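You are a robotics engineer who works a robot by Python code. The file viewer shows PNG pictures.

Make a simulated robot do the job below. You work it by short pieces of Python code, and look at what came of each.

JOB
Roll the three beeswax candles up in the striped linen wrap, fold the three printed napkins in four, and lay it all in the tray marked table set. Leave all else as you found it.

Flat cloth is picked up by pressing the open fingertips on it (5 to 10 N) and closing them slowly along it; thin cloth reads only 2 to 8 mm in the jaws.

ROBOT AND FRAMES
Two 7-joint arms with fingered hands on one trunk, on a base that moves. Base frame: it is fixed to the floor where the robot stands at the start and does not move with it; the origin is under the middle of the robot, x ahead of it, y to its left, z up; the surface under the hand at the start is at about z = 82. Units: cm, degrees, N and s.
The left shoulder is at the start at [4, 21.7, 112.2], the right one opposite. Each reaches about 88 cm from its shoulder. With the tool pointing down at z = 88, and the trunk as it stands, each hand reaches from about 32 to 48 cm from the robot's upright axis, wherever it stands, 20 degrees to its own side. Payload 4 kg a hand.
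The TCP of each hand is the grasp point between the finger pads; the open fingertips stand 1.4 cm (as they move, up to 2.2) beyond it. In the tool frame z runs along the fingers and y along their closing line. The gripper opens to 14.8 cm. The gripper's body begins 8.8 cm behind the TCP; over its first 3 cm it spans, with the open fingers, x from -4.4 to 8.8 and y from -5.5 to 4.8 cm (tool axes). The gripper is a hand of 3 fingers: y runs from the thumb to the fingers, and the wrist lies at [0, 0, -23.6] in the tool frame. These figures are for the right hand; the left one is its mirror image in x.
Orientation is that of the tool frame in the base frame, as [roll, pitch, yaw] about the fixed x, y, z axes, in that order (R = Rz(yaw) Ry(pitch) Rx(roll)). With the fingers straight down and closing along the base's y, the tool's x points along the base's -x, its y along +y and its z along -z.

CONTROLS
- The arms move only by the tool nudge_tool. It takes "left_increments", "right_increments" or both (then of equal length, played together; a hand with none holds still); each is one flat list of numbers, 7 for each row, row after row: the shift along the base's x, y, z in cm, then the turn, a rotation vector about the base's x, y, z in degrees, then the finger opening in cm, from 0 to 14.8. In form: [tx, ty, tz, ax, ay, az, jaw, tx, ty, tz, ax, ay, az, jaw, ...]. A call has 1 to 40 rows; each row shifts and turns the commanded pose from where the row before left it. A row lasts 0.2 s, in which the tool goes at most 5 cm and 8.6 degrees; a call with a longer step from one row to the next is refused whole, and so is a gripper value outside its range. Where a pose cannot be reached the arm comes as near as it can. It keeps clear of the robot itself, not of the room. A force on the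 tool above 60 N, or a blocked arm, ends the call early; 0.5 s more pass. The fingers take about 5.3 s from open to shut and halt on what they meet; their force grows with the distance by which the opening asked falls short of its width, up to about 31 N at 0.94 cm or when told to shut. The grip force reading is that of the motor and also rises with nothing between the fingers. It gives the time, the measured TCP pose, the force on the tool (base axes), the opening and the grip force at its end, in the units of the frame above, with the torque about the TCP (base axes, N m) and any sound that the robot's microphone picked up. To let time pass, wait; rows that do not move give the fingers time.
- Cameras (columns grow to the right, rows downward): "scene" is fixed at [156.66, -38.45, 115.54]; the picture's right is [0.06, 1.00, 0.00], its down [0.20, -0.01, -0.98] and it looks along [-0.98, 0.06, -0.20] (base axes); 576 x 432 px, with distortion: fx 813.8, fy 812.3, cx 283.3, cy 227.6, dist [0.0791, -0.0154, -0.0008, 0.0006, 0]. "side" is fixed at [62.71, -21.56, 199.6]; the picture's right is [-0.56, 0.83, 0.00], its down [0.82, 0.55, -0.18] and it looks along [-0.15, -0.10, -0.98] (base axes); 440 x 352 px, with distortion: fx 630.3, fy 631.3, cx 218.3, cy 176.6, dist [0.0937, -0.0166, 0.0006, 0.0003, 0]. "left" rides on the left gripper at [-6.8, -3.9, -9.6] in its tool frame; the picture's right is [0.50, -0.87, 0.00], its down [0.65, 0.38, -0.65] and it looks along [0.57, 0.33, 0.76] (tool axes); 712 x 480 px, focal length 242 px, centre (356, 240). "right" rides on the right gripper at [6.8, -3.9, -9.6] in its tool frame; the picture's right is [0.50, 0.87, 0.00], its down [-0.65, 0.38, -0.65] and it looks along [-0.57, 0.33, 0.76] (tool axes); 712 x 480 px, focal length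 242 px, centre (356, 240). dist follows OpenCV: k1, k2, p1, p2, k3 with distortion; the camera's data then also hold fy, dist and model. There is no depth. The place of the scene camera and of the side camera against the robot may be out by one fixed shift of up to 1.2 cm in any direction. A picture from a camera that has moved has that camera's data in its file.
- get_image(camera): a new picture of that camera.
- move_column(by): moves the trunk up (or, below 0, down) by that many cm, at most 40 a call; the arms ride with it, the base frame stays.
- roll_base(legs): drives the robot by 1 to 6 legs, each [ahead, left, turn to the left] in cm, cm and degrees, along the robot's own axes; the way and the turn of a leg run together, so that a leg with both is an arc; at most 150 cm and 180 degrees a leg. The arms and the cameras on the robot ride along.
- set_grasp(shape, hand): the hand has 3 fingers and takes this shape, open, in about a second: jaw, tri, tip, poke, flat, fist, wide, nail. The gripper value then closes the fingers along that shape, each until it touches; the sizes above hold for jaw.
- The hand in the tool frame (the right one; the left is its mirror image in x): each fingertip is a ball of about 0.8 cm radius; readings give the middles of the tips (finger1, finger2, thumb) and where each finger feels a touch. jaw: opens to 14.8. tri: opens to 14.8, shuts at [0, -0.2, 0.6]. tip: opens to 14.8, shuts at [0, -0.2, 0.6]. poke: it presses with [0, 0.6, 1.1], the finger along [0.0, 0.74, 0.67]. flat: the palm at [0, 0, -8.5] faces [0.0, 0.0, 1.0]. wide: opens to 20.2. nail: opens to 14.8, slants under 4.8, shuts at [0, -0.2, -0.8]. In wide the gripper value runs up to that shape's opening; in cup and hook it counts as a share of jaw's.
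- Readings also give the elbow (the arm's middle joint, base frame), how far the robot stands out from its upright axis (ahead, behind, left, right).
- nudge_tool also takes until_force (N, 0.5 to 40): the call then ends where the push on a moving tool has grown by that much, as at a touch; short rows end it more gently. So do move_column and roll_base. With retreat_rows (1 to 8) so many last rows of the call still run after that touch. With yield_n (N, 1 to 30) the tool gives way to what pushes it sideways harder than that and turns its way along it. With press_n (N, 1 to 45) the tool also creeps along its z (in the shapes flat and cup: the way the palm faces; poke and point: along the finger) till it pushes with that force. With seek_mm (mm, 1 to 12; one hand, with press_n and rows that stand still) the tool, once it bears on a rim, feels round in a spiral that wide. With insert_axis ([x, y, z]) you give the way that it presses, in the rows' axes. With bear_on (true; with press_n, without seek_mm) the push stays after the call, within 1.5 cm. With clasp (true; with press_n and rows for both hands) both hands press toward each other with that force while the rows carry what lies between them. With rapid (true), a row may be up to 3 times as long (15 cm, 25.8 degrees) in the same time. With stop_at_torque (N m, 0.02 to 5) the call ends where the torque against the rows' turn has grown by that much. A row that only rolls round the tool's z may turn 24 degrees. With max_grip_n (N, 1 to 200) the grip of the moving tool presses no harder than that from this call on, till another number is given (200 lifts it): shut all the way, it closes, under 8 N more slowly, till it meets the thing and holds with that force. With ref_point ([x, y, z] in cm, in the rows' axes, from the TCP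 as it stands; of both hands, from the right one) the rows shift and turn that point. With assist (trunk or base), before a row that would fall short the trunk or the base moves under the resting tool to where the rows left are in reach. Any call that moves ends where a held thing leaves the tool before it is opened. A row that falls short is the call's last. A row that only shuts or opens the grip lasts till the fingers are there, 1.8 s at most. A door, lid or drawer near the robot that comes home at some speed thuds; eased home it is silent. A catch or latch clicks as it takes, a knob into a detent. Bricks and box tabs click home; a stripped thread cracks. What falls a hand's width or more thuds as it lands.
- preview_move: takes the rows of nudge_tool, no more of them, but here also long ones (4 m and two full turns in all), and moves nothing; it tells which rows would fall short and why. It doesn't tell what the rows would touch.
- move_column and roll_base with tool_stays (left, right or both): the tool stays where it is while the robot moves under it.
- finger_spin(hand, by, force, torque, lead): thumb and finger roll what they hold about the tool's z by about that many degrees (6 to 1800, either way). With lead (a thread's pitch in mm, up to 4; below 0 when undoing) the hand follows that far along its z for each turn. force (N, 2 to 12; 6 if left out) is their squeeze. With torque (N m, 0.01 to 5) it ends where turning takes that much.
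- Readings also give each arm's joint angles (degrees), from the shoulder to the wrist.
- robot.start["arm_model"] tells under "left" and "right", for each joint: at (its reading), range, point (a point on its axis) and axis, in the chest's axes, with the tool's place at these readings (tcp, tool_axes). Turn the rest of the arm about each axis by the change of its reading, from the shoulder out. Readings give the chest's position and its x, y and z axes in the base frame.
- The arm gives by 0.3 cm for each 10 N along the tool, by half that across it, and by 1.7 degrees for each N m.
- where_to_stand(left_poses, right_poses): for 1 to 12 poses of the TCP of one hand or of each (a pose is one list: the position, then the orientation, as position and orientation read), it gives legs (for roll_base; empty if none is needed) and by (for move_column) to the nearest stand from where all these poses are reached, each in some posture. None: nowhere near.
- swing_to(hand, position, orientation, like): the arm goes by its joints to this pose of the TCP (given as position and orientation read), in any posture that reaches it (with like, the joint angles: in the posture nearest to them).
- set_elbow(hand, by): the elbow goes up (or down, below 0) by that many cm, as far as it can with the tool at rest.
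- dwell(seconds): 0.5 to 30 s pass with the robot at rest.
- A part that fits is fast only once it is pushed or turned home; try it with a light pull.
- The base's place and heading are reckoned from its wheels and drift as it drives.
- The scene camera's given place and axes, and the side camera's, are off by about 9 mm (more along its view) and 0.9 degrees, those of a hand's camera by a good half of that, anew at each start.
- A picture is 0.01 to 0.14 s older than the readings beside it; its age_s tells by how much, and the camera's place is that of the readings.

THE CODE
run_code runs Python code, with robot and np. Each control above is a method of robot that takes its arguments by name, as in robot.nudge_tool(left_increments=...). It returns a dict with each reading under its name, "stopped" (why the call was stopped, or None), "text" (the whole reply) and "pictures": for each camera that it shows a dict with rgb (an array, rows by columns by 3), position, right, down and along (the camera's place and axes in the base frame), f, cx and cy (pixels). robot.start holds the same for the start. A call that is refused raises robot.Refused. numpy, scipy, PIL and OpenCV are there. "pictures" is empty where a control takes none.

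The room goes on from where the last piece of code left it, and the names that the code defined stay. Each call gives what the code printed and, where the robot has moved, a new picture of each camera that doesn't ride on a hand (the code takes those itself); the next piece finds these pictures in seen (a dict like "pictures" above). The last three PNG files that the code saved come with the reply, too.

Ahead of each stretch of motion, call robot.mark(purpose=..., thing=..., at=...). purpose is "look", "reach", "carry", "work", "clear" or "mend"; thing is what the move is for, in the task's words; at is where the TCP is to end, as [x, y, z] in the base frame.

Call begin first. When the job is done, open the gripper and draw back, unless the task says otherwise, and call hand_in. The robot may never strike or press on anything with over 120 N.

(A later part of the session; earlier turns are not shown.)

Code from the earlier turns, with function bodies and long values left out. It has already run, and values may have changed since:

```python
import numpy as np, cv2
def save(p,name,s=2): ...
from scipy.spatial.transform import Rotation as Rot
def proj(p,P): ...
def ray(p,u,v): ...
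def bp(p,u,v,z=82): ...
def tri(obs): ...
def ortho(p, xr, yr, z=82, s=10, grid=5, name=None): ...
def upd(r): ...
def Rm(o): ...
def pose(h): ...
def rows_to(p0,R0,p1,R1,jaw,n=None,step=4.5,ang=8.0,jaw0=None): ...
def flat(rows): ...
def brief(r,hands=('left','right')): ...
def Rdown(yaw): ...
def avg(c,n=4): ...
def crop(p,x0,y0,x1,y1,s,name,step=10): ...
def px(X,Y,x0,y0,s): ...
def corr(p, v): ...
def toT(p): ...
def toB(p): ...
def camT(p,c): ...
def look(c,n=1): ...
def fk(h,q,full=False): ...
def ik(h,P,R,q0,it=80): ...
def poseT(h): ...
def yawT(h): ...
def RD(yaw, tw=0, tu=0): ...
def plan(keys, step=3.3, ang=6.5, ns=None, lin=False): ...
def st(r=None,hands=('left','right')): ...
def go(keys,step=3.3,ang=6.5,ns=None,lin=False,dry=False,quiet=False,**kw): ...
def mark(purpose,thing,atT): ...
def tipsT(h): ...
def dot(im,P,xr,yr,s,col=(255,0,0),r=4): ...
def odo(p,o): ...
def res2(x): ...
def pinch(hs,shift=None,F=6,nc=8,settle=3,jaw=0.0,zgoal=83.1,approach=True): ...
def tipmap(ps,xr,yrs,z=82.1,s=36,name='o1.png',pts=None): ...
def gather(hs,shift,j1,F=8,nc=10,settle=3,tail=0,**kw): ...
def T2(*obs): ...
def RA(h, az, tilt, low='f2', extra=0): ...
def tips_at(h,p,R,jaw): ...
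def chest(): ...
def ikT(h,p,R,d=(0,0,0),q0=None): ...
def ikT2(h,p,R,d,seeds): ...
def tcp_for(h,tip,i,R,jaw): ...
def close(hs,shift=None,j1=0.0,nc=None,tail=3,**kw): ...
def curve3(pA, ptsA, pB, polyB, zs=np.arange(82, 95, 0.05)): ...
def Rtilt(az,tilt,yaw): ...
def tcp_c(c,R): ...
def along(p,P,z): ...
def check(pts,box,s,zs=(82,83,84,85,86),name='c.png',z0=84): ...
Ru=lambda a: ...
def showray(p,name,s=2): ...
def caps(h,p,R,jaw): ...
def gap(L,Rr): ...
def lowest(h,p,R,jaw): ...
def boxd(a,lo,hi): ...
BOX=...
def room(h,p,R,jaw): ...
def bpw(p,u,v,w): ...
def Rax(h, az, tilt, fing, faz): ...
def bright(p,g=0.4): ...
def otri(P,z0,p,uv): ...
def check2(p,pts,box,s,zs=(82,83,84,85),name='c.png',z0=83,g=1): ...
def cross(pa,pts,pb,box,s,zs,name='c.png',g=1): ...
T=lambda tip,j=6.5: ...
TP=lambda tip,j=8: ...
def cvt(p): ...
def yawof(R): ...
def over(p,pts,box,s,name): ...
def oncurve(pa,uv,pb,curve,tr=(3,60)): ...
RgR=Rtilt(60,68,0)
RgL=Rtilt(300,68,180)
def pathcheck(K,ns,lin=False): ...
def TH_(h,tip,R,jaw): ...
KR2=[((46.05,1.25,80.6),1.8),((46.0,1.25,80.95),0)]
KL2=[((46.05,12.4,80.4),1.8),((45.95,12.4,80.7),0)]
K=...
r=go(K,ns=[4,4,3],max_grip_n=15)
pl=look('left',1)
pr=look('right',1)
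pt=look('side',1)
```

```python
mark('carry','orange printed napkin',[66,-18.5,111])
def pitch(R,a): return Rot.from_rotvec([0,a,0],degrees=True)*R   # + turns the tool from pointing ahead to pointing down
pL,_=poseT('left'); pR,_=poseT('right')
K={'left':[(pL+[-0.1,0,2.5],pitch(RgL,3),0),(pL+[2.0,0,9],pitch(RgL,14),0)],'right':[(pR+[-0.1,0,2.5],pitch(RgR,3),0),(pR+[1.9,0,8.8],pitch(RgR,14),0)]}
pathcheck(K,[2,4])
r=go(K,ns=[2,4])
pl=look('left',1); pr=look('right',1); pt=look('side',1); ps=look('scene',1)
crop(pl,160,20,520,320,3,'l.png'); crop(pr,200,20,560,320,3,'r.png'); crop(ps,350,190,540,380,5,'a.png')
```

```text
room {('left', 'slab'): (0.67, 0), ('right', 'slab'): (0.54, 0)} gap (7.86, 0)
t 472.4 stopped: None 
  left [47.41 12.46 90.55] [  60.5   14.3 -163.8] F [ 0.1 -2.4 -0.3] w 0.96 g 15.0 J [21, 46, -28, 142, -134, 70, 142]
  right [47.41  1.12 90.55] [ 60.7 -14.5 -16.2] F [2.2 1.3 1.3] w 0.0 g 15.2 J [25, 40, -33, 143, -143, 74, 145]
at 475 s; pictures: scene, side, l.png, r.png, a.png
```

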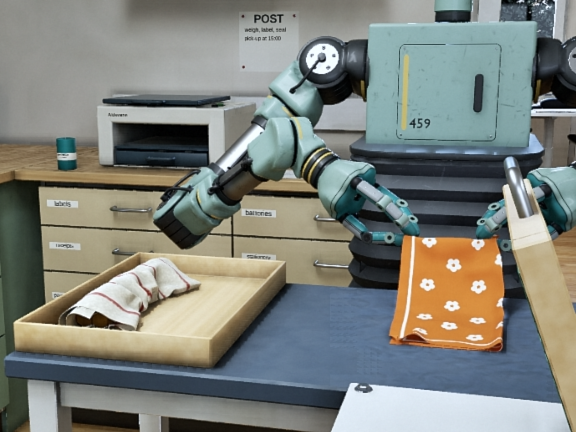

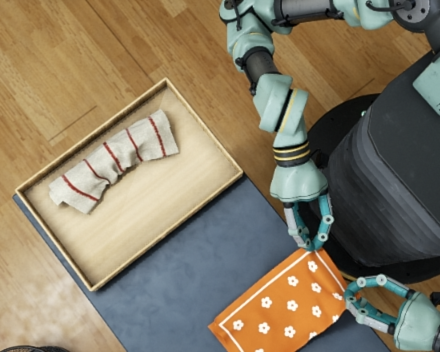

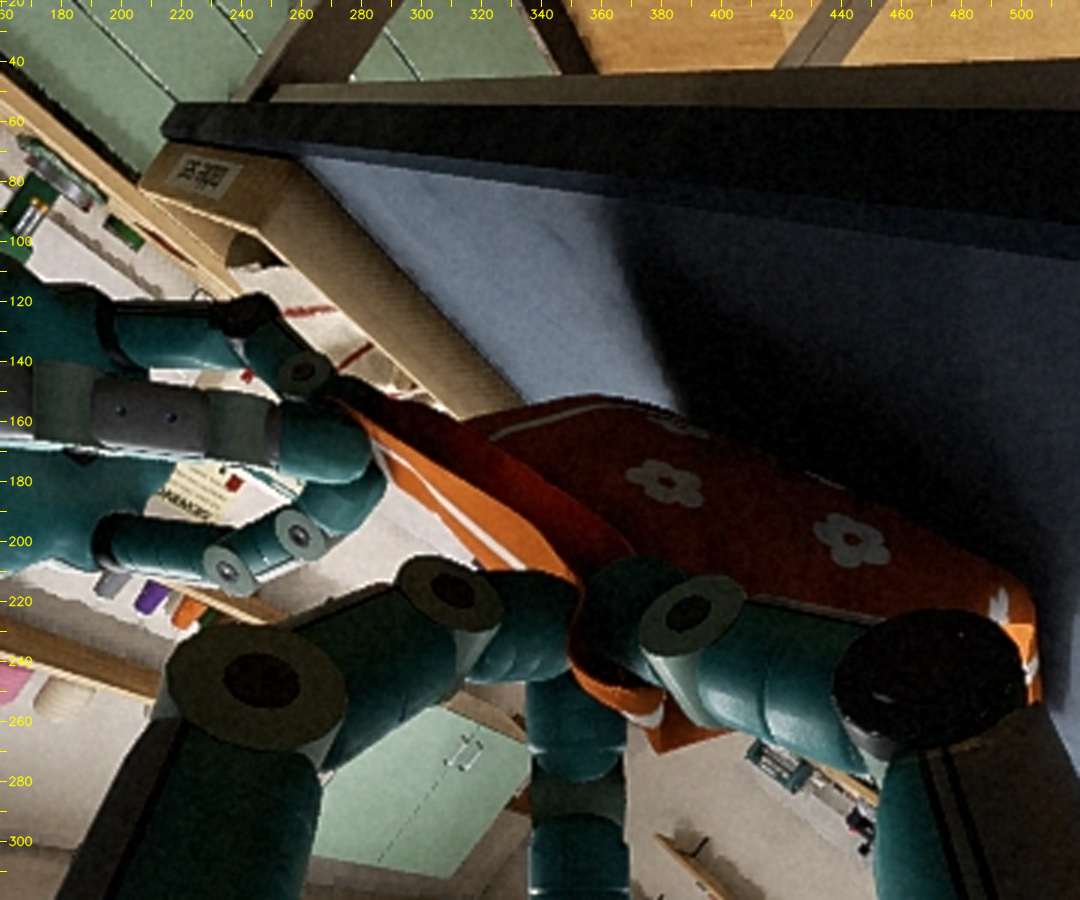

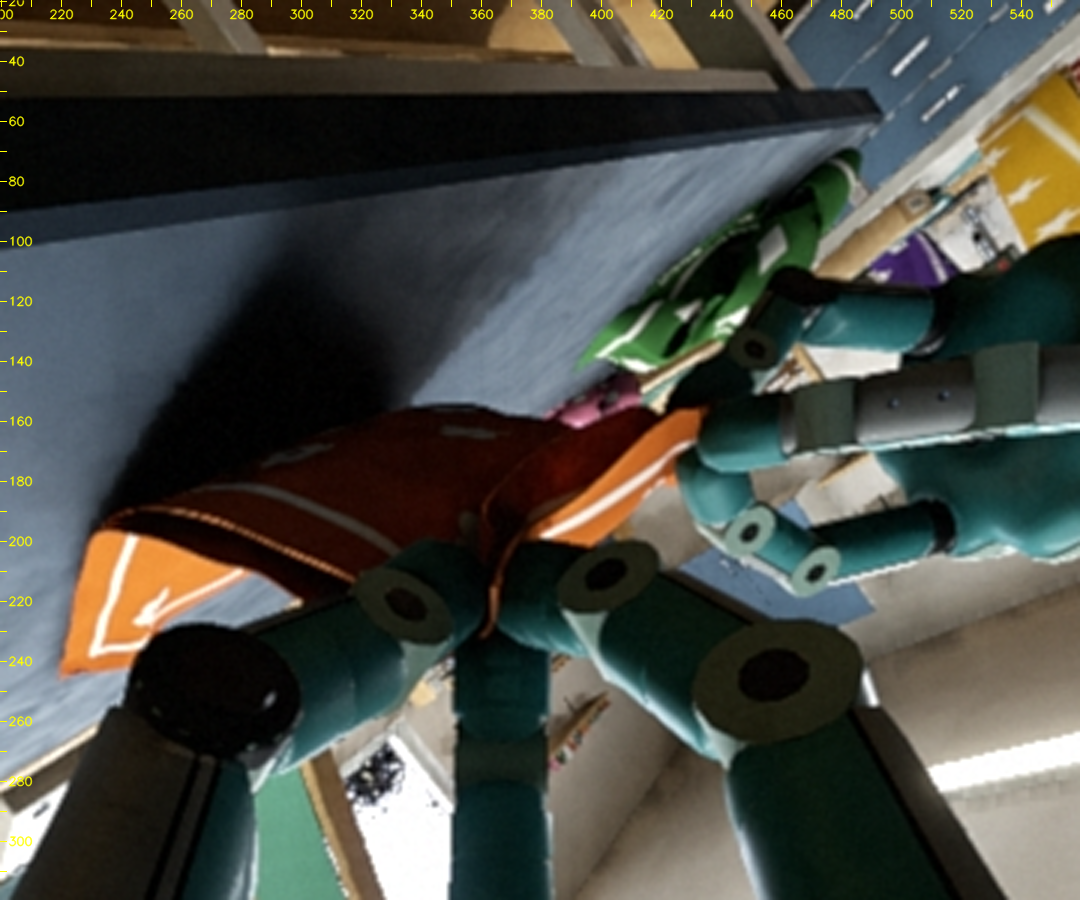

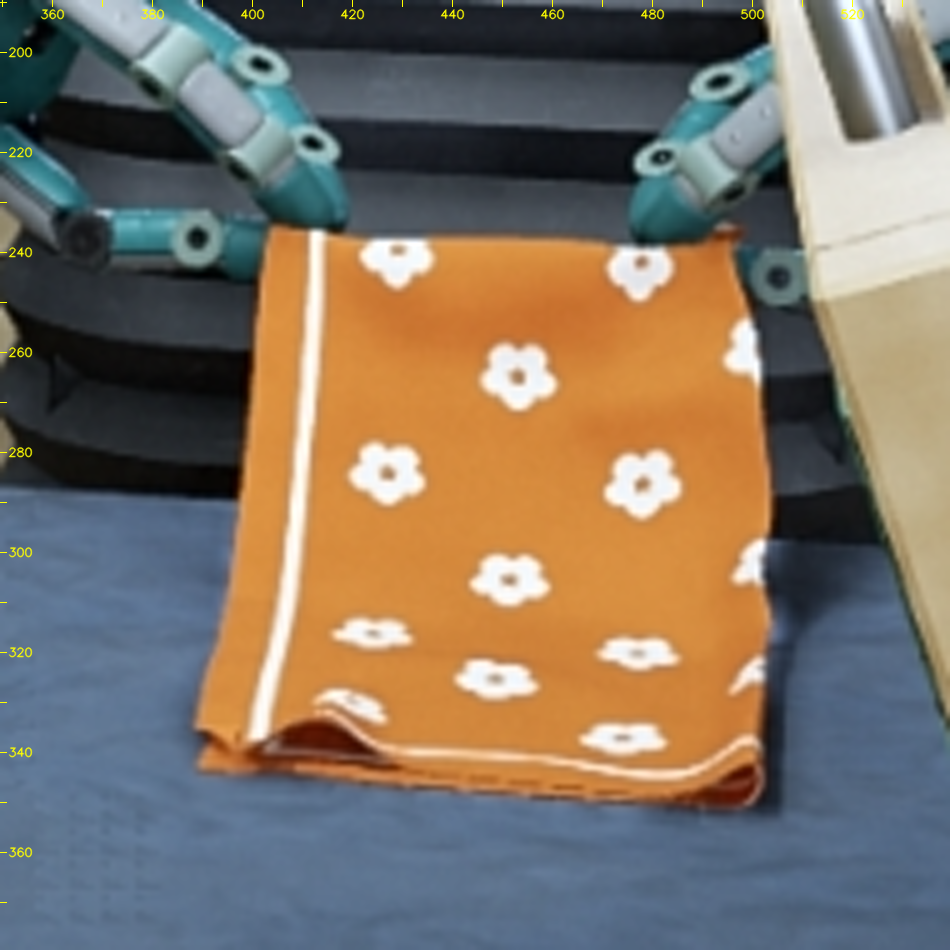

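```python
print(BOX)
BOX['roll']=(np.array([53,-36.6,82]),np.array([77,-31.6,86.3]))
for tilt,az,yaw in ((42,295,172),(35,300,172),(48,290,172)):
    for z in (85.8,86.3,86.8):
        RL=Rtilt(az,tilt,yaw); RR=Rtilt(360-az,tilt,180-yaw)
        print(tilt,z,room('left',[68.5,-19.7,z],RL,0),room('right',[68.5,-30.6,z],RR,0),gap((np.array([68.5,-19.7,z]),RL,2),(np.array([68.5,-30.6,z]),RR,2))[0])
print(chest())
for nm,d in (('now',(0,0,0)),('tray',(4.5,-14,0))):
  for h,p,R in (('left',(67,-19.6,111),pitch(RgL,45)),('left',(81,-19.6,96),pitch(RgL,45)),('left',(68.5,-19.7,86.3),Rtilt(295,42,172)),('right',(67,-31,111),pitch(RgR,45)),('right',(81,-31,96),pitch(RgR,45)),('right',(68.5,-30.6,86.3),Rtilt(65,42,8))):
    q,e=ikT(h,p,R,d); print(nm,h,p,np.round(q).astype(int).tolist(),round(e,2))
```

```text
{'slab': ([47.35, -39, 79.6], [83.7, 53.5, 82]), 'trayL': ([48.2, -16.85, 82], [82.8, -16.3, 85.4]), 'trayR': ([48.2, -39.45, 82], [82.8, -38.9, 85.4]), 'trayN': ([48.2, -39.45, 82], [48.75, -16.3, 85.4]), 'trayF': ([82.25, -39.45, 82], [82.8, -16.3, 85.4]), 'panel': ([85, 11.5, 82], [110, 22, 108]), 'apron': ([49.8, -37, 75], [82, 52, 79.6])}
42 85.8 {'slab': 2.01, 'trayL': -1.1} {'slab': 2.01, 'trayR': 0.2, 'roll': -1.1} 7.0
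42 86.3 {'trayL': -0.89} {'trayR': 0.42, 'roll': -1.1} 7.0
42 86.8 {'trayL': -0.39} {'trayR': 0.75, 'roll': -1.1} 7.0
35 85.8 {'slab': 2.1, 'trayL': -0.99} {'slab': 2.1, 'trayR': 0.74, 'roll': -1.1} 6.57
35 86.3 {'trayL': -0.49} {'trayR': 1.11, 'roll': -1.1} 6.57
35 86.8 {'trayL': 0.01} {'trayR': 1.53, 'roll': -0.89} 6.57
48 85.8 {'slab': 1.66, 'trayL': -1.1} {'slab': 1.66, 'trayR': -0.2, 'roll': -1.1} 7.05
48 86.3 {'slab': 2.16, 'trayL': -1.1} {'slab': 2.16, 'trayR': 0.21, 'roll': -1.1} 7.05
48 86.8 {'trayL': -0.74} {'trayR': 0.31, 'roll': -1.1} 7.05
(array([  9.49,   5.06, 112.44]), Rotation.from_matrix(array([[ 1., -0.,  0.],
                            [ 0.,  1.,  0.],
                            [-0., -0.,  1.]])))
now left (67, -19.6, 111) [95, -6, -71, 52, -92, 71, 149] 0.01
now left (81, -19.6, 96) [84, -14, -79, 23, -75, 57, 122] 5.48
now left (68.5, -19.7, 86.3) [70, -10, -71, 58, -135, 66, 126] 0.0
now right (67, -31, 111) [105, 46, -97, 32, -80, 131, 65] 0.0
now right (81, -31, 96) [90, 30, -139, 6, -134, -111, -51] 6.72
now right (68.5, -30.6, 86.3) [72, 58, -76, 67, -81, 77, 58] 0.01
tray left (67, -19.6, 111) [92, 19, -70, 86, -92, 70, 161] 0.0
tray left (81, -19.6, 96) [84, 1, -74, 31, -81, 77, 112] 0.03
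tray left (68.5, -19.7, 86.3) [107, 5, -135, 94, -114, 10, -168] 0.04
tray right (67, -31, 111) [98, 55, -80, 81, -70, 93, 114] 0.0
tray right (81, -31, 96) [91, 21, -134, 11, -137, -113, -44] 0.29
tray right (68.5, -30.6, 86.3) [65, 57, -70, 97, -98, 63, 95] 0.01
at 475 s; pictures: none, as the robot has not moved
```

```python
RhL=pitch(RgL,42); RhR=pitch(RgR,42)
print(RhL.apply([0,0,1]).round(2), RhL.apply([0,-1,0]).round(2))
K={'left':[((52,12.0,99),pitch(RgL,26),0),((56.5,9,107.5),pitch(RgL,36),0),((59,3,112.6),RhL,0)],
   'right':[((52,0.7,99),pitch(RgR,26),0),((56.5,-2.3,107.5),pitch(RgR,36),0),((59,-8.3,112.6),RhR,0)]}
mark('carry','orange printed napkin',[64.5,-19.6,112.6])
r=go(K,ns=[4,4,4])
r=upd(robot.roll_base(legs=[[5.5,-16,0]])); st(r); print(r['robot x, y, heading'])
pl=look('left',1); pr=look('right',1); pt=look('side',1); ps=look('scene',1)
save(pl,'l.png',2); crop(ps,100,50,400,380,3,'a.png')
```

```text
[ 0.09 -0.8  -0.59] [-0.34  0.53 -0.78]
t 479.0 stopped: None 
  left [ 59.1    2.93 112.59] [  53.   -12.6 -163.9] F [ 1.9 -1.4 -0.4] w 0.88 g 15.3 J [76, 22, -38, 102, -118, 101, 156]
  right [ 59.05  -8.34 112.62] [ 52.9  13.  -16. ] F [1.9 1.3 1.5] w 0.0 g 15.0 J [72, 41, -31, 99, -106, 110, 137]
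t 481.3 stopped: None 
  left [ 64.56 -13.44 112.54] [  53.   -12.6 -164. ] F [ 0.9 -1.8 -0.2] w 0.88 g 15.2 J [76, 22, -38, 102, -118, 101, 156]
  right [ 64.5  -24.7  112.55] [ 53.   13.1 -16.1] F [3.  1.1 1.6] w 0.0 g 14.9 J [72, 41, -31, 99, -106, 110, 137]
[10.9, -14.72, -17.3]
at 484 s; pictures: scene, side, l.png, a.png
```

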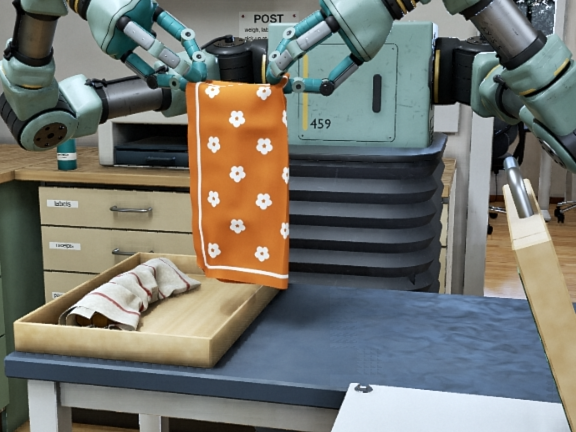

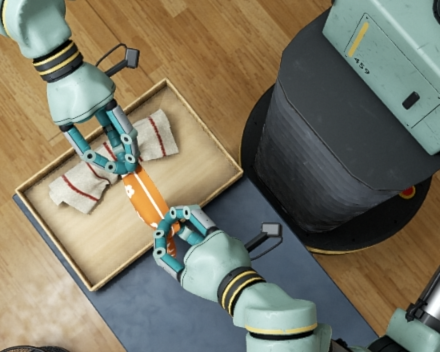

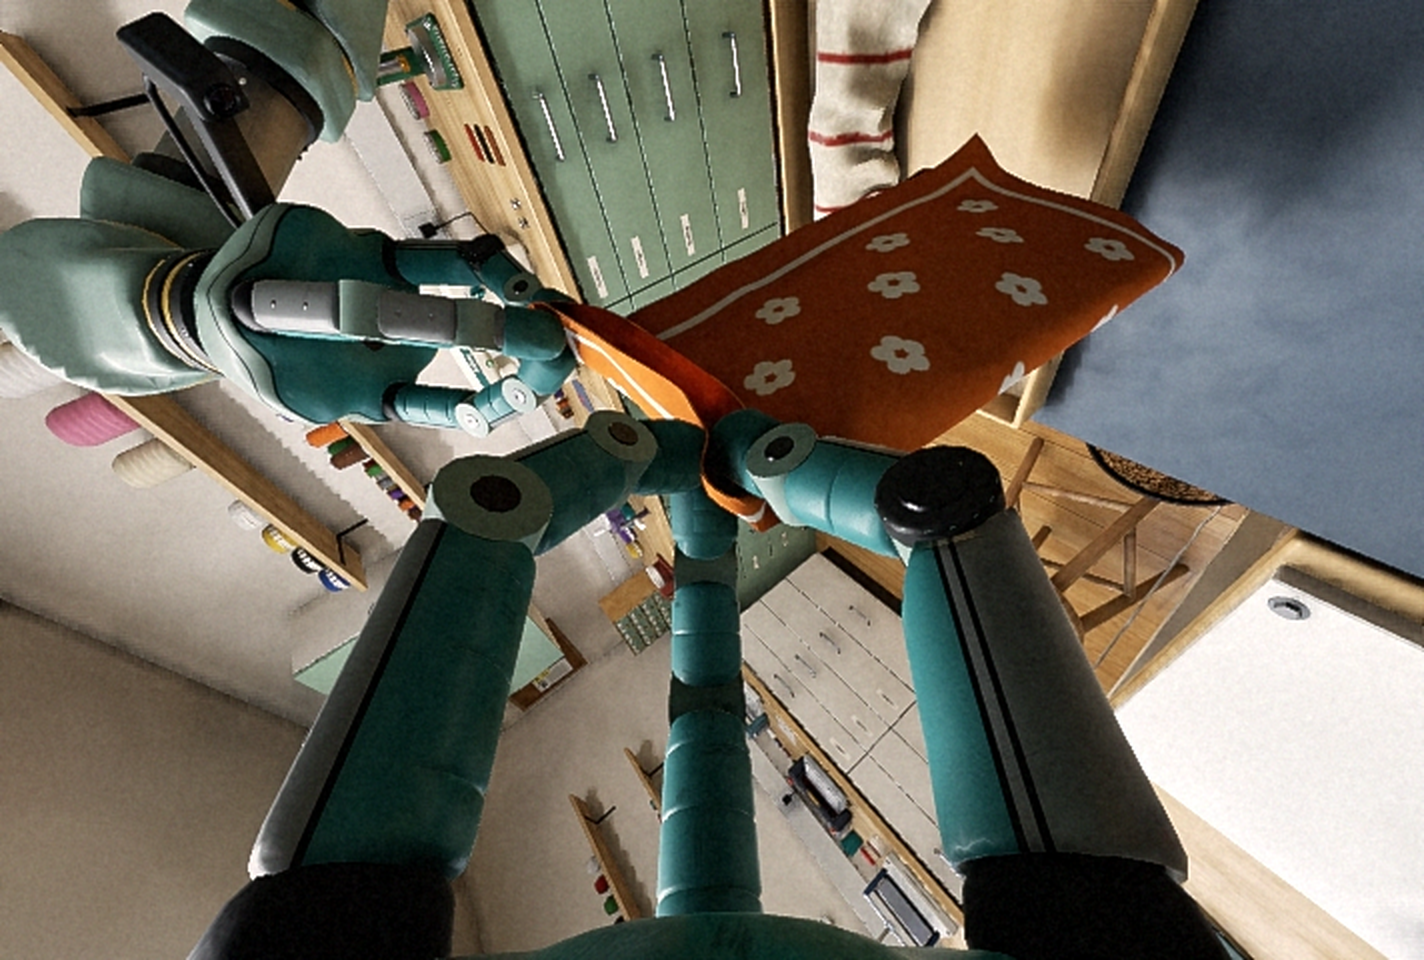

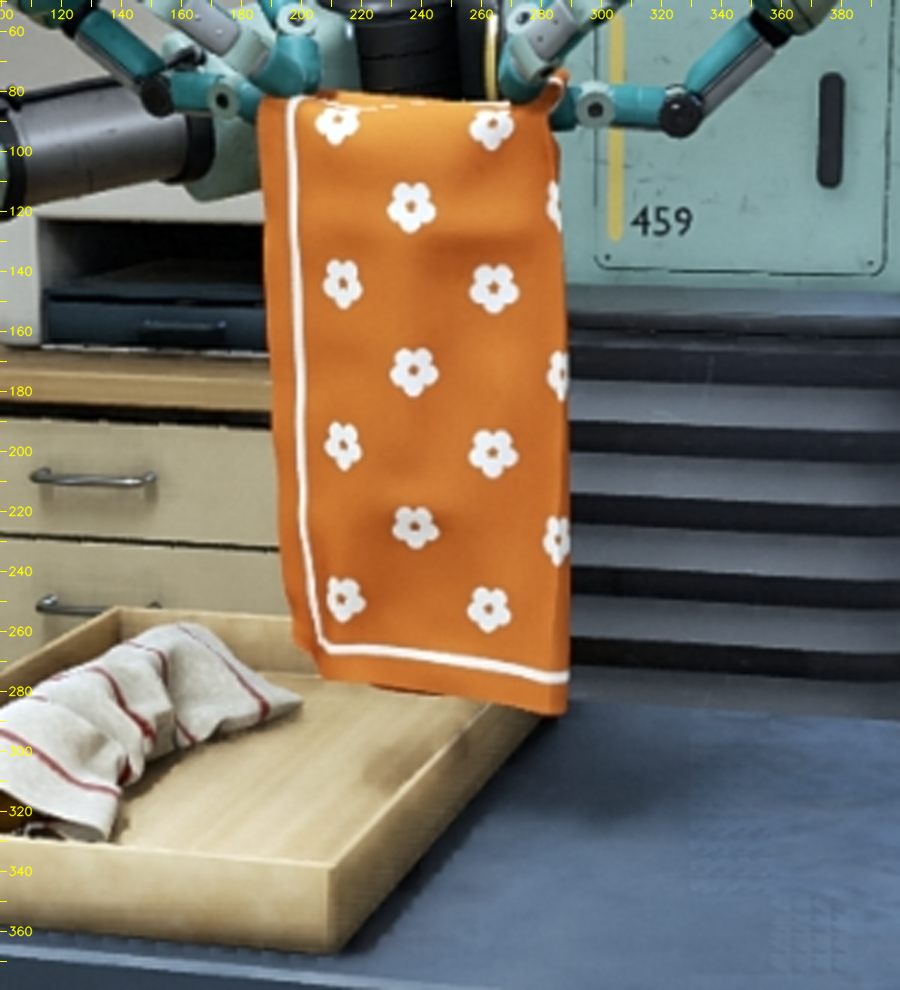

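```python
print('fold end',tri([(pl,592,130),(ps,288,288)]))
print('hem corner',tri([(pl,488,67),(ps,198,265)]))
T=np.r_[tipsT('left'),tipsT('right')]
over(pt,T,(80,120,240,280),6,'c.png'); over(ps,T,(150,30,330,120),6,'a.png')
```

```text
fold end (array([ 68.54, -11.1 ,  87.35]), [0.14, 0.14])
hem corner (array([ 64.37, -23.07,  87.85]), [0.96, 0.96])
at 484 s; pictures: c.png, a.png
```

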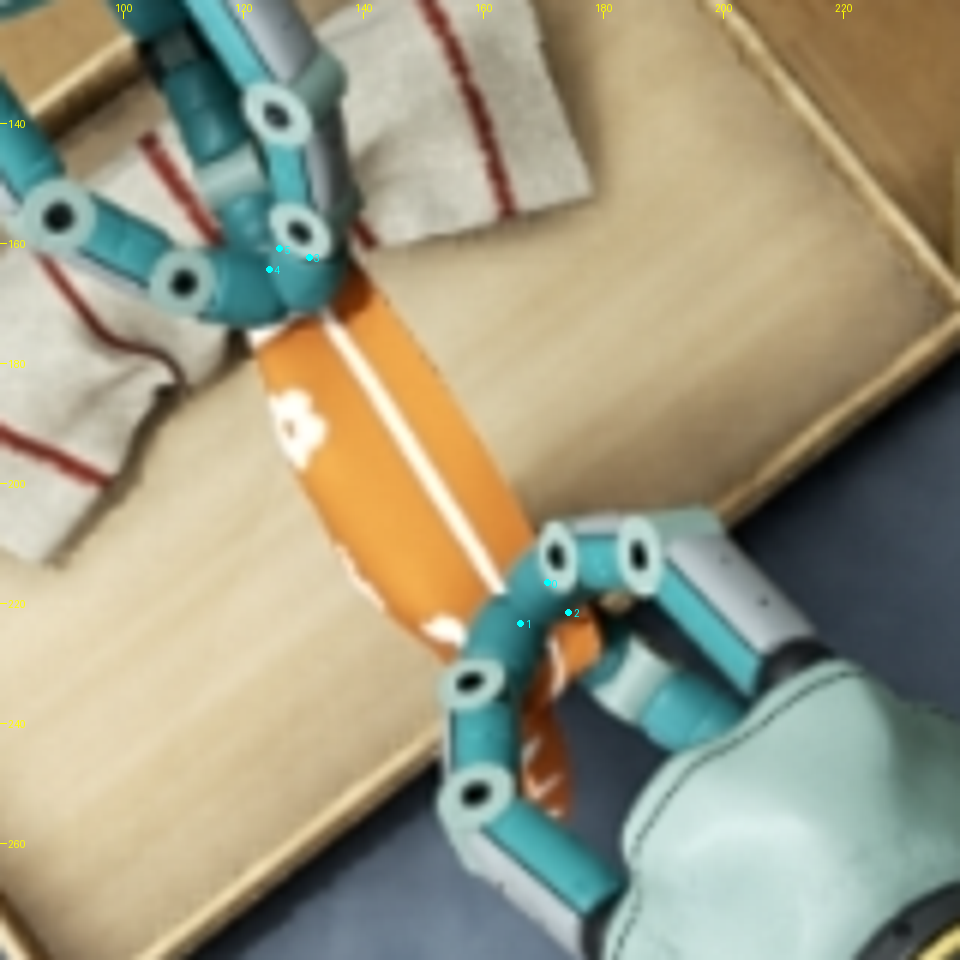

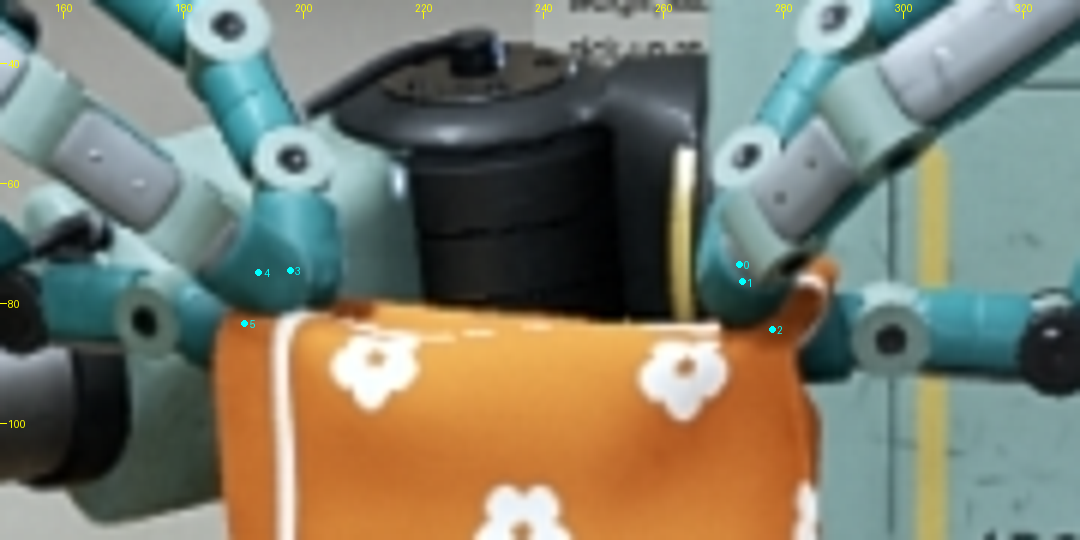

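```python
mark('work','orange printed napkin',[79.5,-19.9,95])
path=[(61.5,-19.0,111.8),(61.2,-19.9,107.9),(63.2,-19.9,105.6),(68,-19.9,103.4),(73,-19.9,102.3),(75.6,-19.9,101.3),(78,-19.9,98.3),(79.5,-19.9,95)]
K={'left':[(p,RhL,0) for p in path],'right':[((p[0],p[1]-11.2,p[2]),RhR,0) for p in path]}
ns=[4,4,2,3,3,2,2,3]
pathcheck(K,ns)
r=go(K,ns=ns)
pl=look('left',1); pr=look('right',1); pt=look('side',1); ps=look('scene',1)
save(pl,'l.png',2); crop(ps,0,180,300,380,4,'a.png'); ortho(pt,(54,86),(-42,-10),z=82.7,s=26,grid=2,name='o2.png')
```

```text
room {} gap (7.74, 2)
t 490.6 stopped: None 
  left [ 79.42 -19.72  95.03] [  53.   -12.5 -164. ] F [ 1.3 -1.8  0.5] w 0.88 g 15.0 J [70, 7, -47, 58, -116, 85, 124]
  right [ 79.4  -30.9   94.98] [ 52.6  12.7 -16.2] F [2.4 1.3 1.8] w 0.0 g 14.9 J [71, 33, -45, 52, -107, 106, 92]
at 493 s; pictures: scene, side, l.png, a.png, o2.png
```

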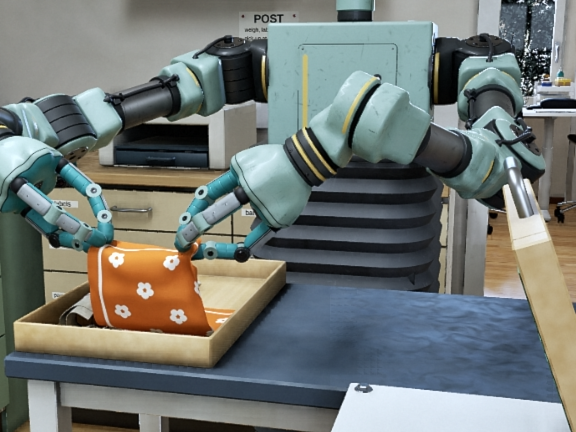

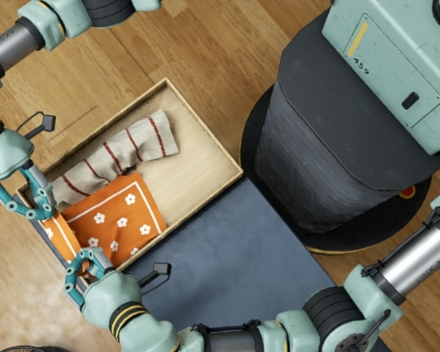

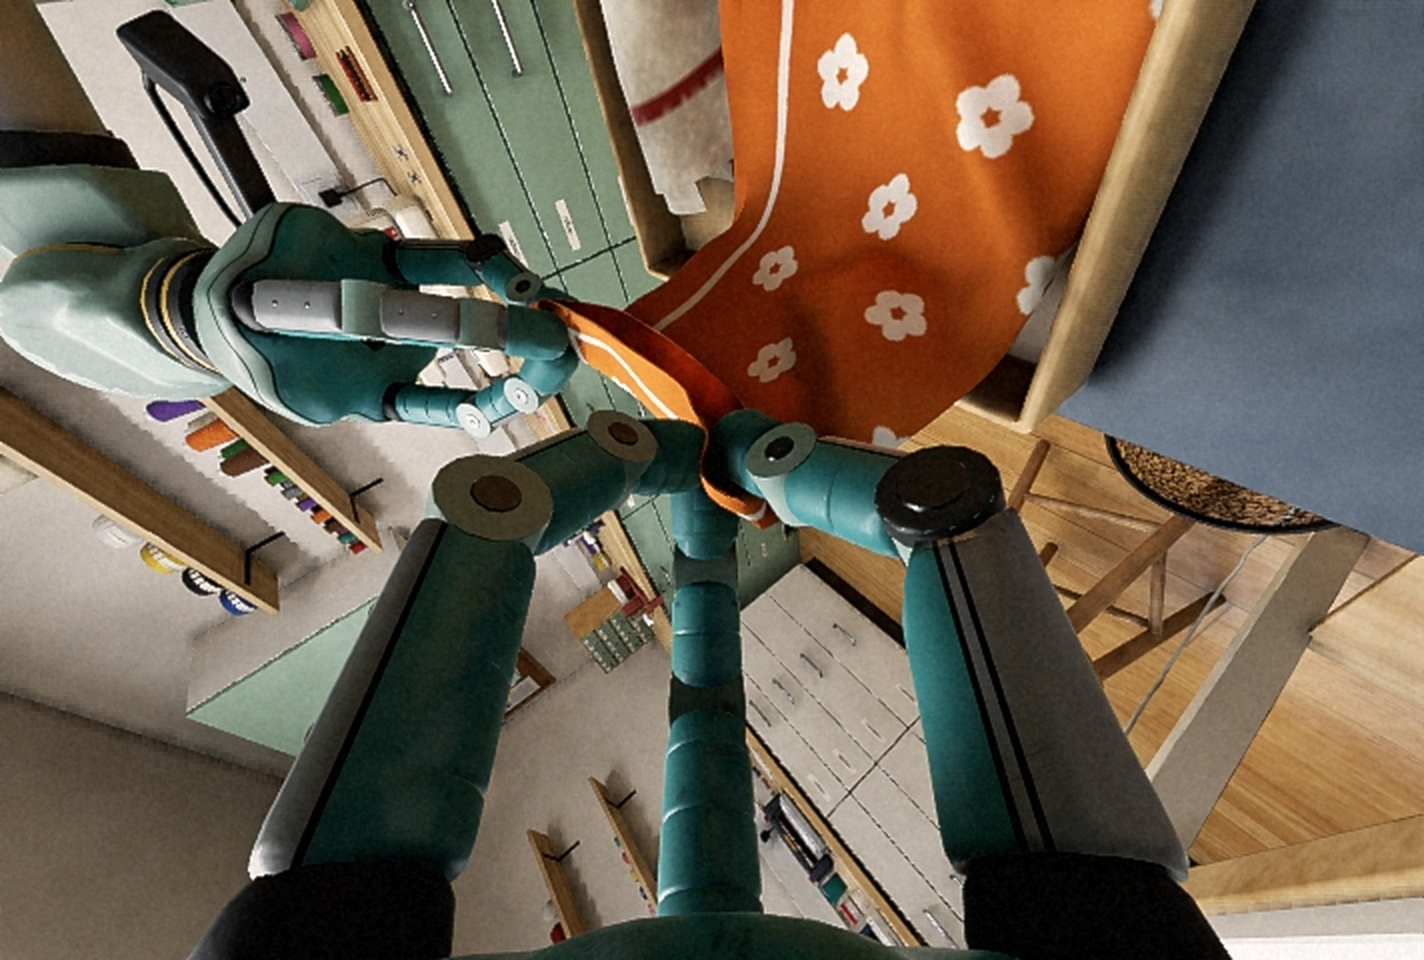

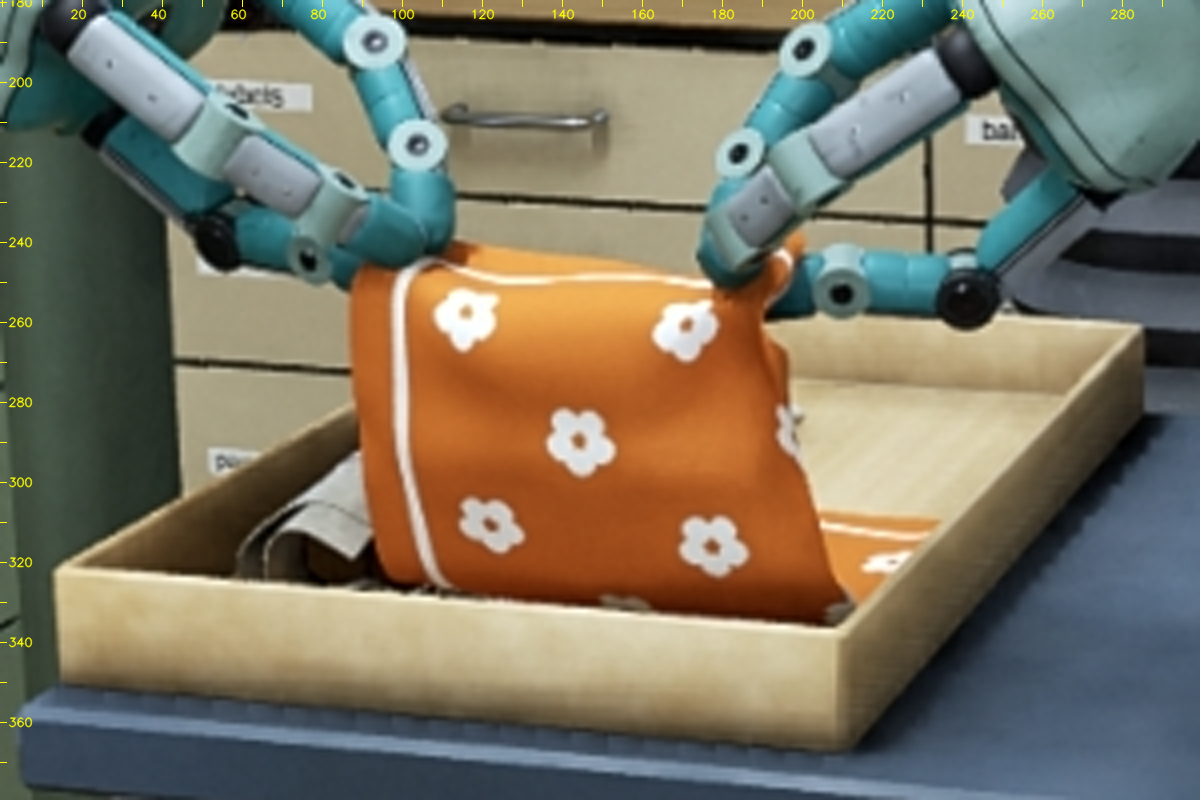

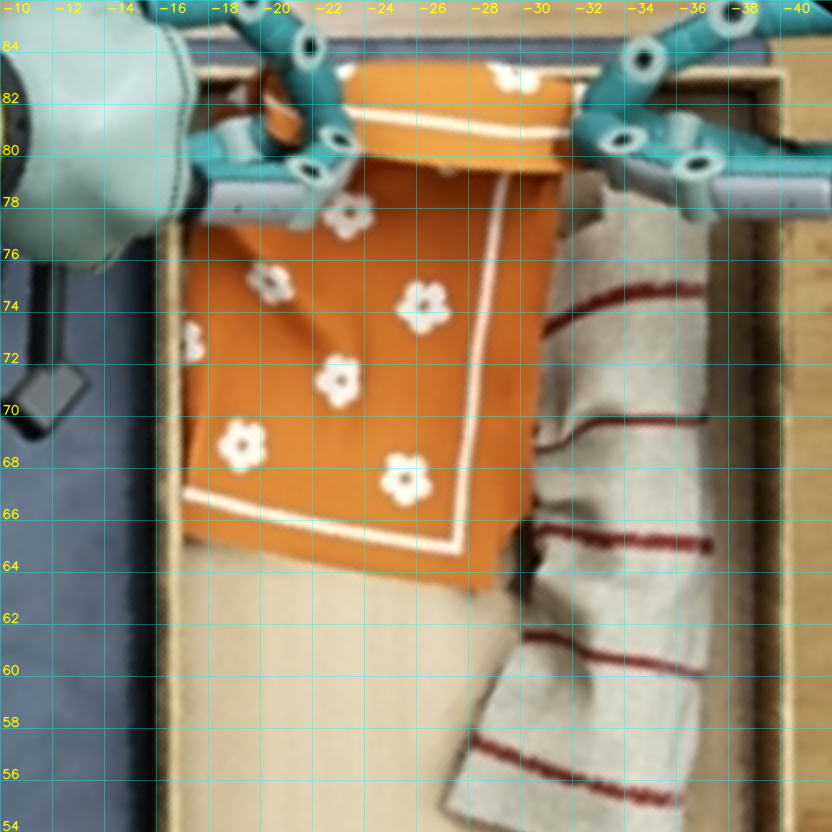

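```python
from scipy.spatial.transform import Slerp
def sl(R0,R1,t): return Slerp([0,1],Rot.concatenate([R0,R1]))(t)
RfL=Rtilt(280,27,128); RfR=Rtilt(70,22,38)
ts=[0.3,0.6,0.88,1]
PLk=[(76.6,-19.9,94),(73,-19.8,91.6),(69.5,-19.6,88.6),(67.0,-19.4,86.0)]
PRk=[(75.8,-30.9,94),(71.6,-30.6,91.6),(67.7,-30.2,88.7),(65.0,-29.9,86.2)]
K={'left':[(p,sl(RhL,RfL,t),0) for p,t in zip(PLk,ts)],'right':[(p,sl(RhR,RfR,t),0) for p,t in zip(PRk,ts)]}
ns=[3,3,3,3]
pathcheck(K,ns); go(K,ns=ns,dry=True)
print(tips_at('left',PLk[-1],RfL,2).round(1),tips_at('right',PRk[-1],RfR,2).round(1))
```

```text
room {('right', 'roll'): (-0.82, 11), ('left', 'trayL'): (0.05, 11), ('left', 'slab'): (2.42, 11)} gap (1.91, 11)
12 rows; every row is in reach
left fingertips at the last pose, as now bent (base frame): [[57.6, -38.2, 85.6], [58.0, -39.2, 86.0], [59.0, -38.4, 85.4]]
right fingertips at the last pose, as now bent (base frame): [[52.5, -47.5, 85.3], [53.3, -47.2, 85.9], [53.7, -48.3, 85.4]]
[[ 65.4 -19.1  85. ]
 [ 67.3 -21.3  86.3]
 [ 68.5 -18.7  85.1]] [[ 63.3 -29.9  85.3]
 [ 65.7 -28.1  86.3]
 [ 66.2 -31.   85.3]]
at 498 s; pictures: scene, side
```

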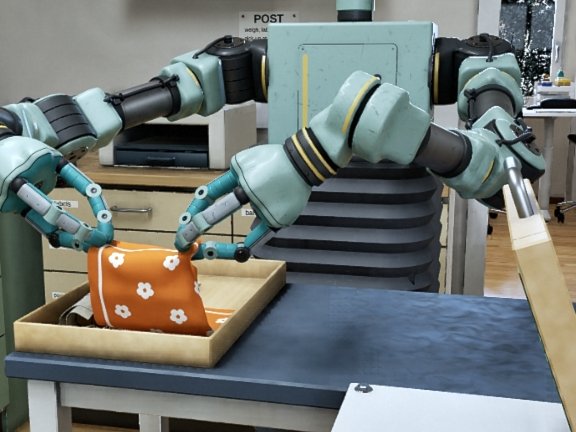

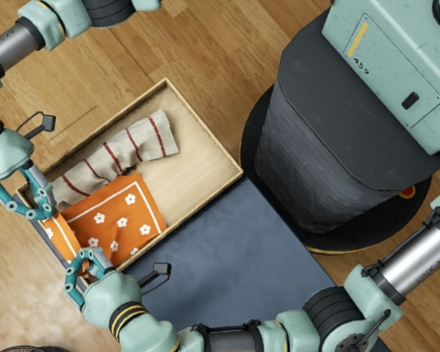

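```python
PLk=[(76.6,-19.9,94),(73,-19.8,91.6),(69.6,-19.6,88.8),(67.2,-19.4,86.5)]
PRk=[(75.8,-30.9,94),(71.6,-30.6,91.6),(67.8,-30.2,89.0),(65.2,-29.9,86.9)]
K={'left':[(p,sl(RhL,RfL,t),0) for p,t in zip(PLk,ts)],'right':[(p,sl(RhR,RfR,t),0) for p,t in zip(PRk,ts)]}
pathcheck(K,ns)
mark('work','orange printed napkin',PLk[-1])
r=go(K,ns=ns)
pl=look('left',1); pr=look('right',1); pt=look('side',1); ps=look('scene',1)
save(pl,'l.png',2); crop(ps,40,220,290,380,5,'a.png'); save(pr,'r.png',2)
```

```text
room {('right', 'roll'): (-0.18, 11), ('left', 'trayL'): (0.52, 11)} gap (1.91, 11)
t 501.7 stopped: None 
  left [ 67.09 -19.49  86.5 ] [ 13.6  23.5 130.7] F [-0.  -5.7 -0.5] w 0.86 g 14.7 J [73, 13, -73, 89, -130, 90, 83]
  right [ 65.07 -29.65  87.04] [ 12.5 -18.7  36.5] F [3.  4.7 0.8] w 0.0 g 14.3 J [65, 48, -60, 107, -128, 101, 74]
at 502 s; pictures: scene, side, l.png, a.png, r.png
```

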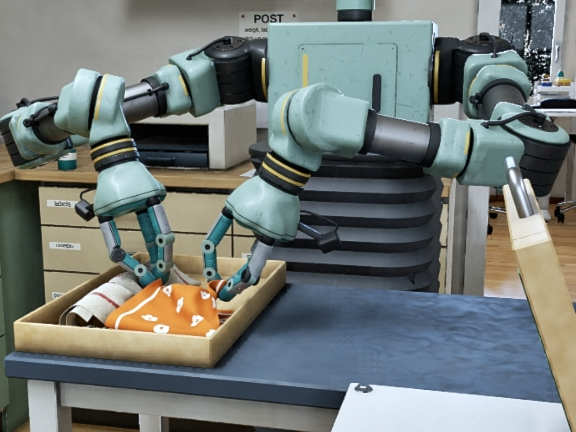

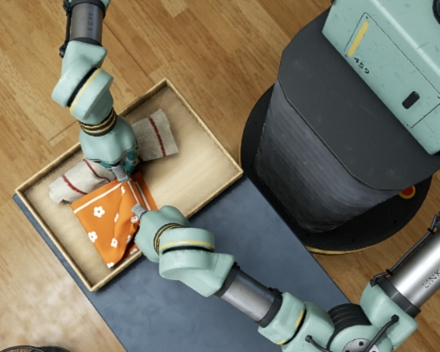

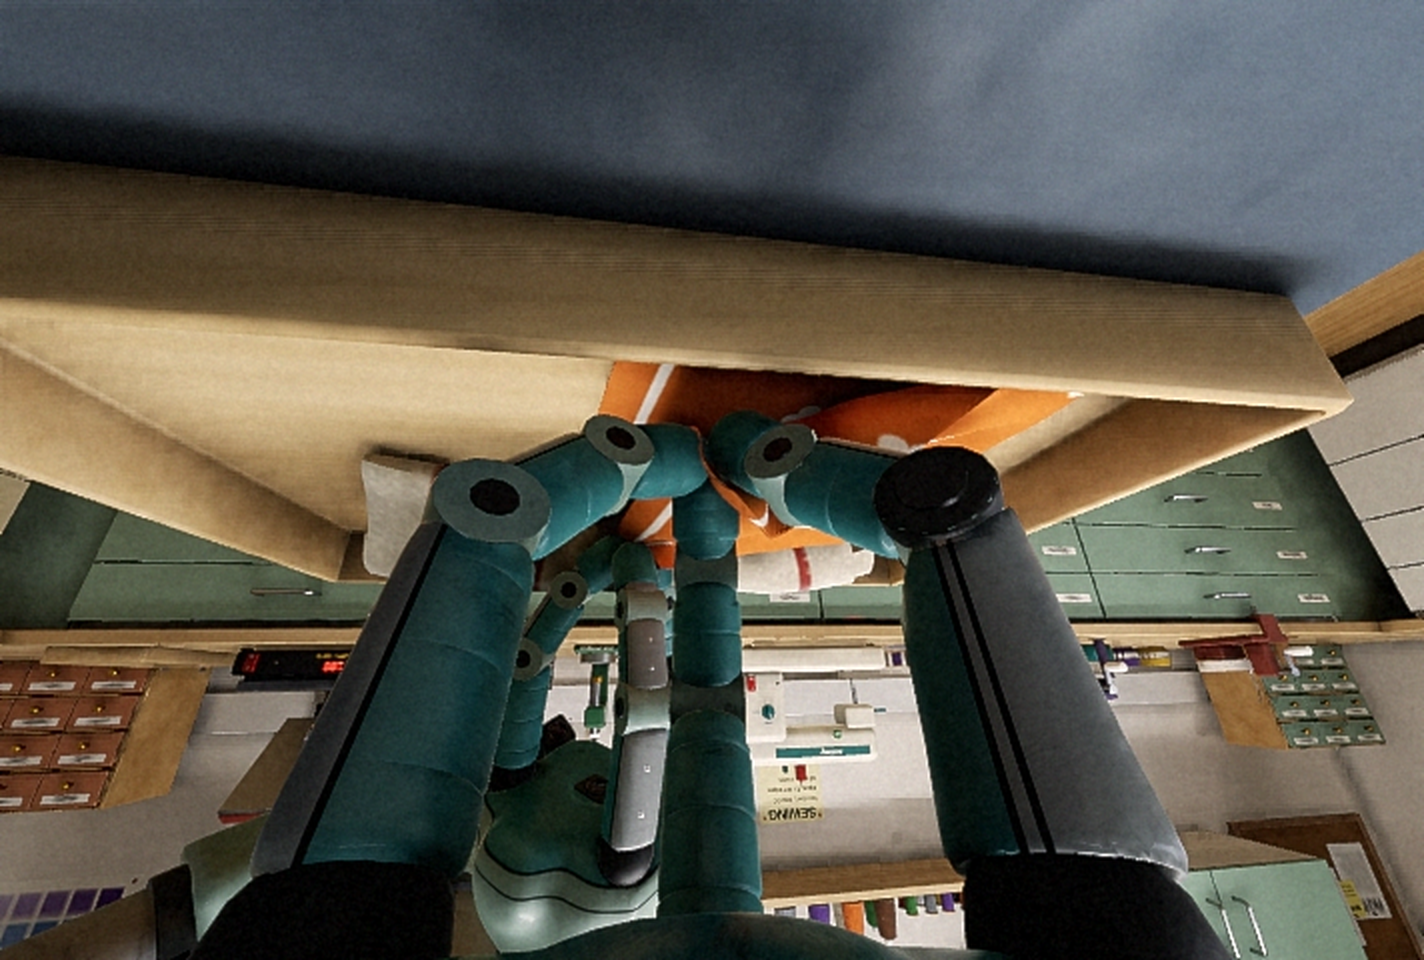

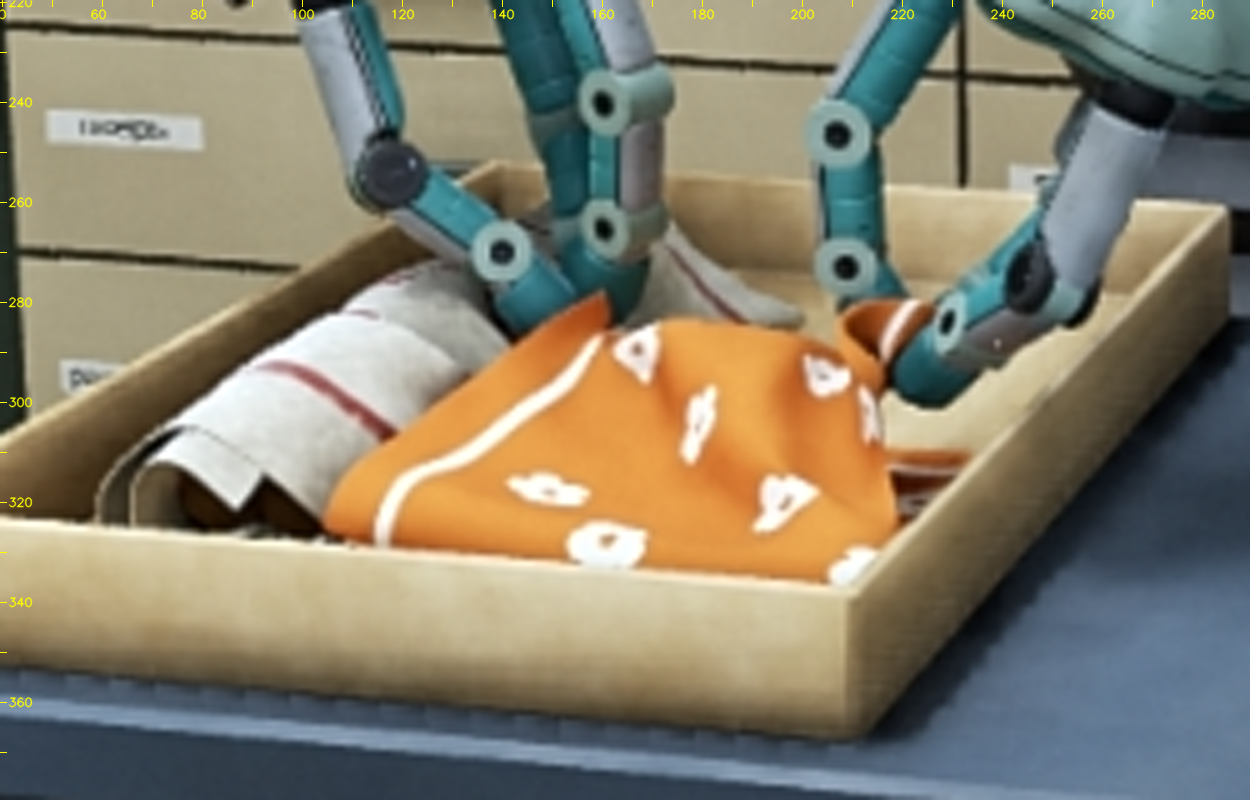

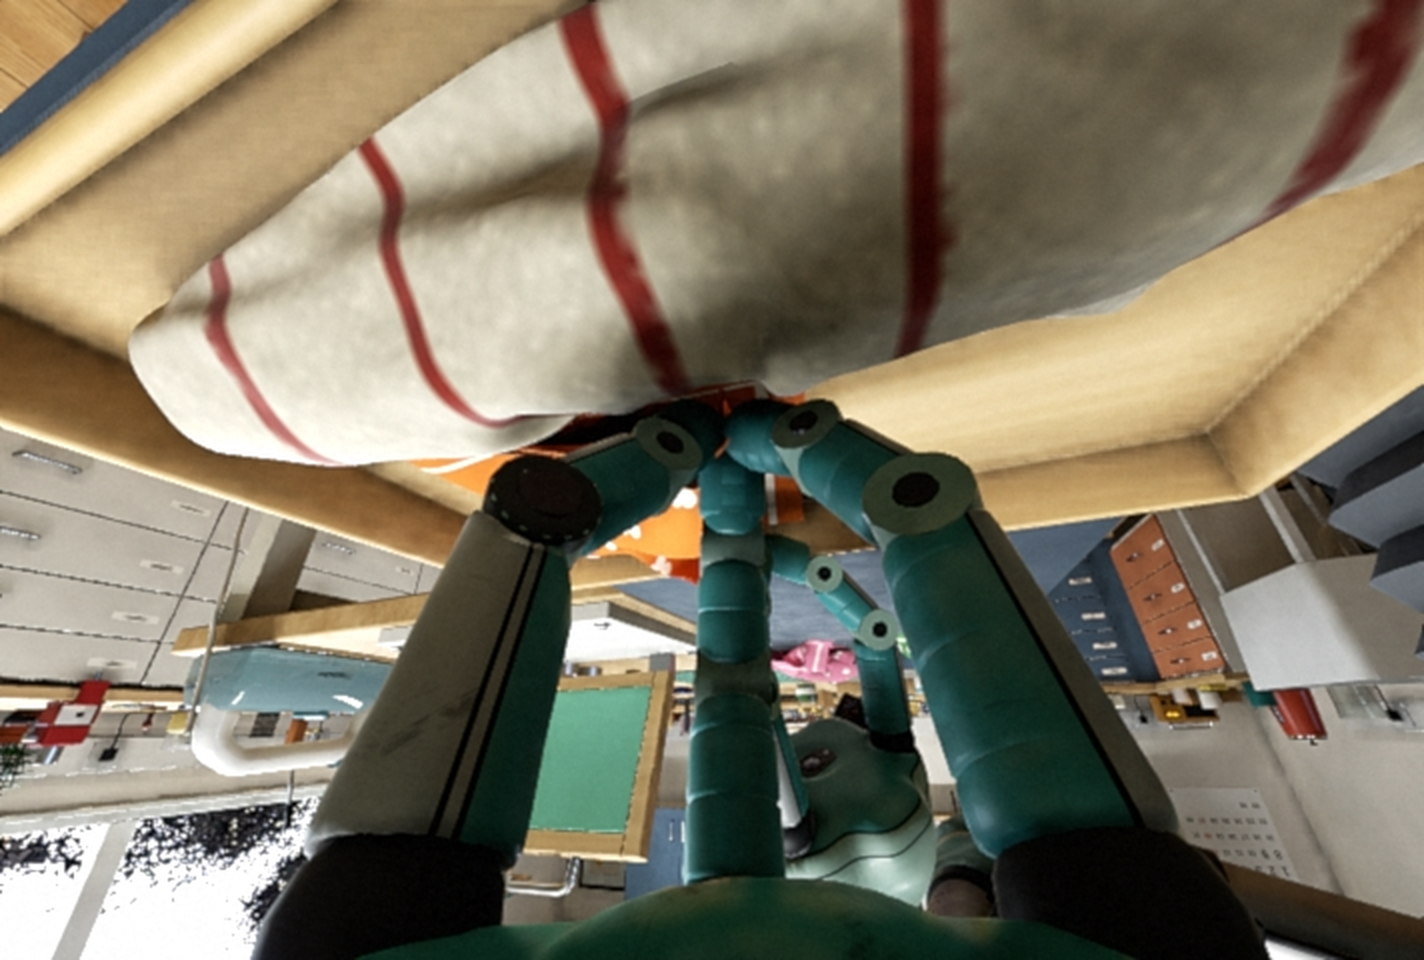

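```python
pt=look('side',3); ortho(pt,(56,86),(-40,-12),z=84,s=32,grid=2,name='o2.png')
```

```text
at 502 s; pictures: o2.png
```

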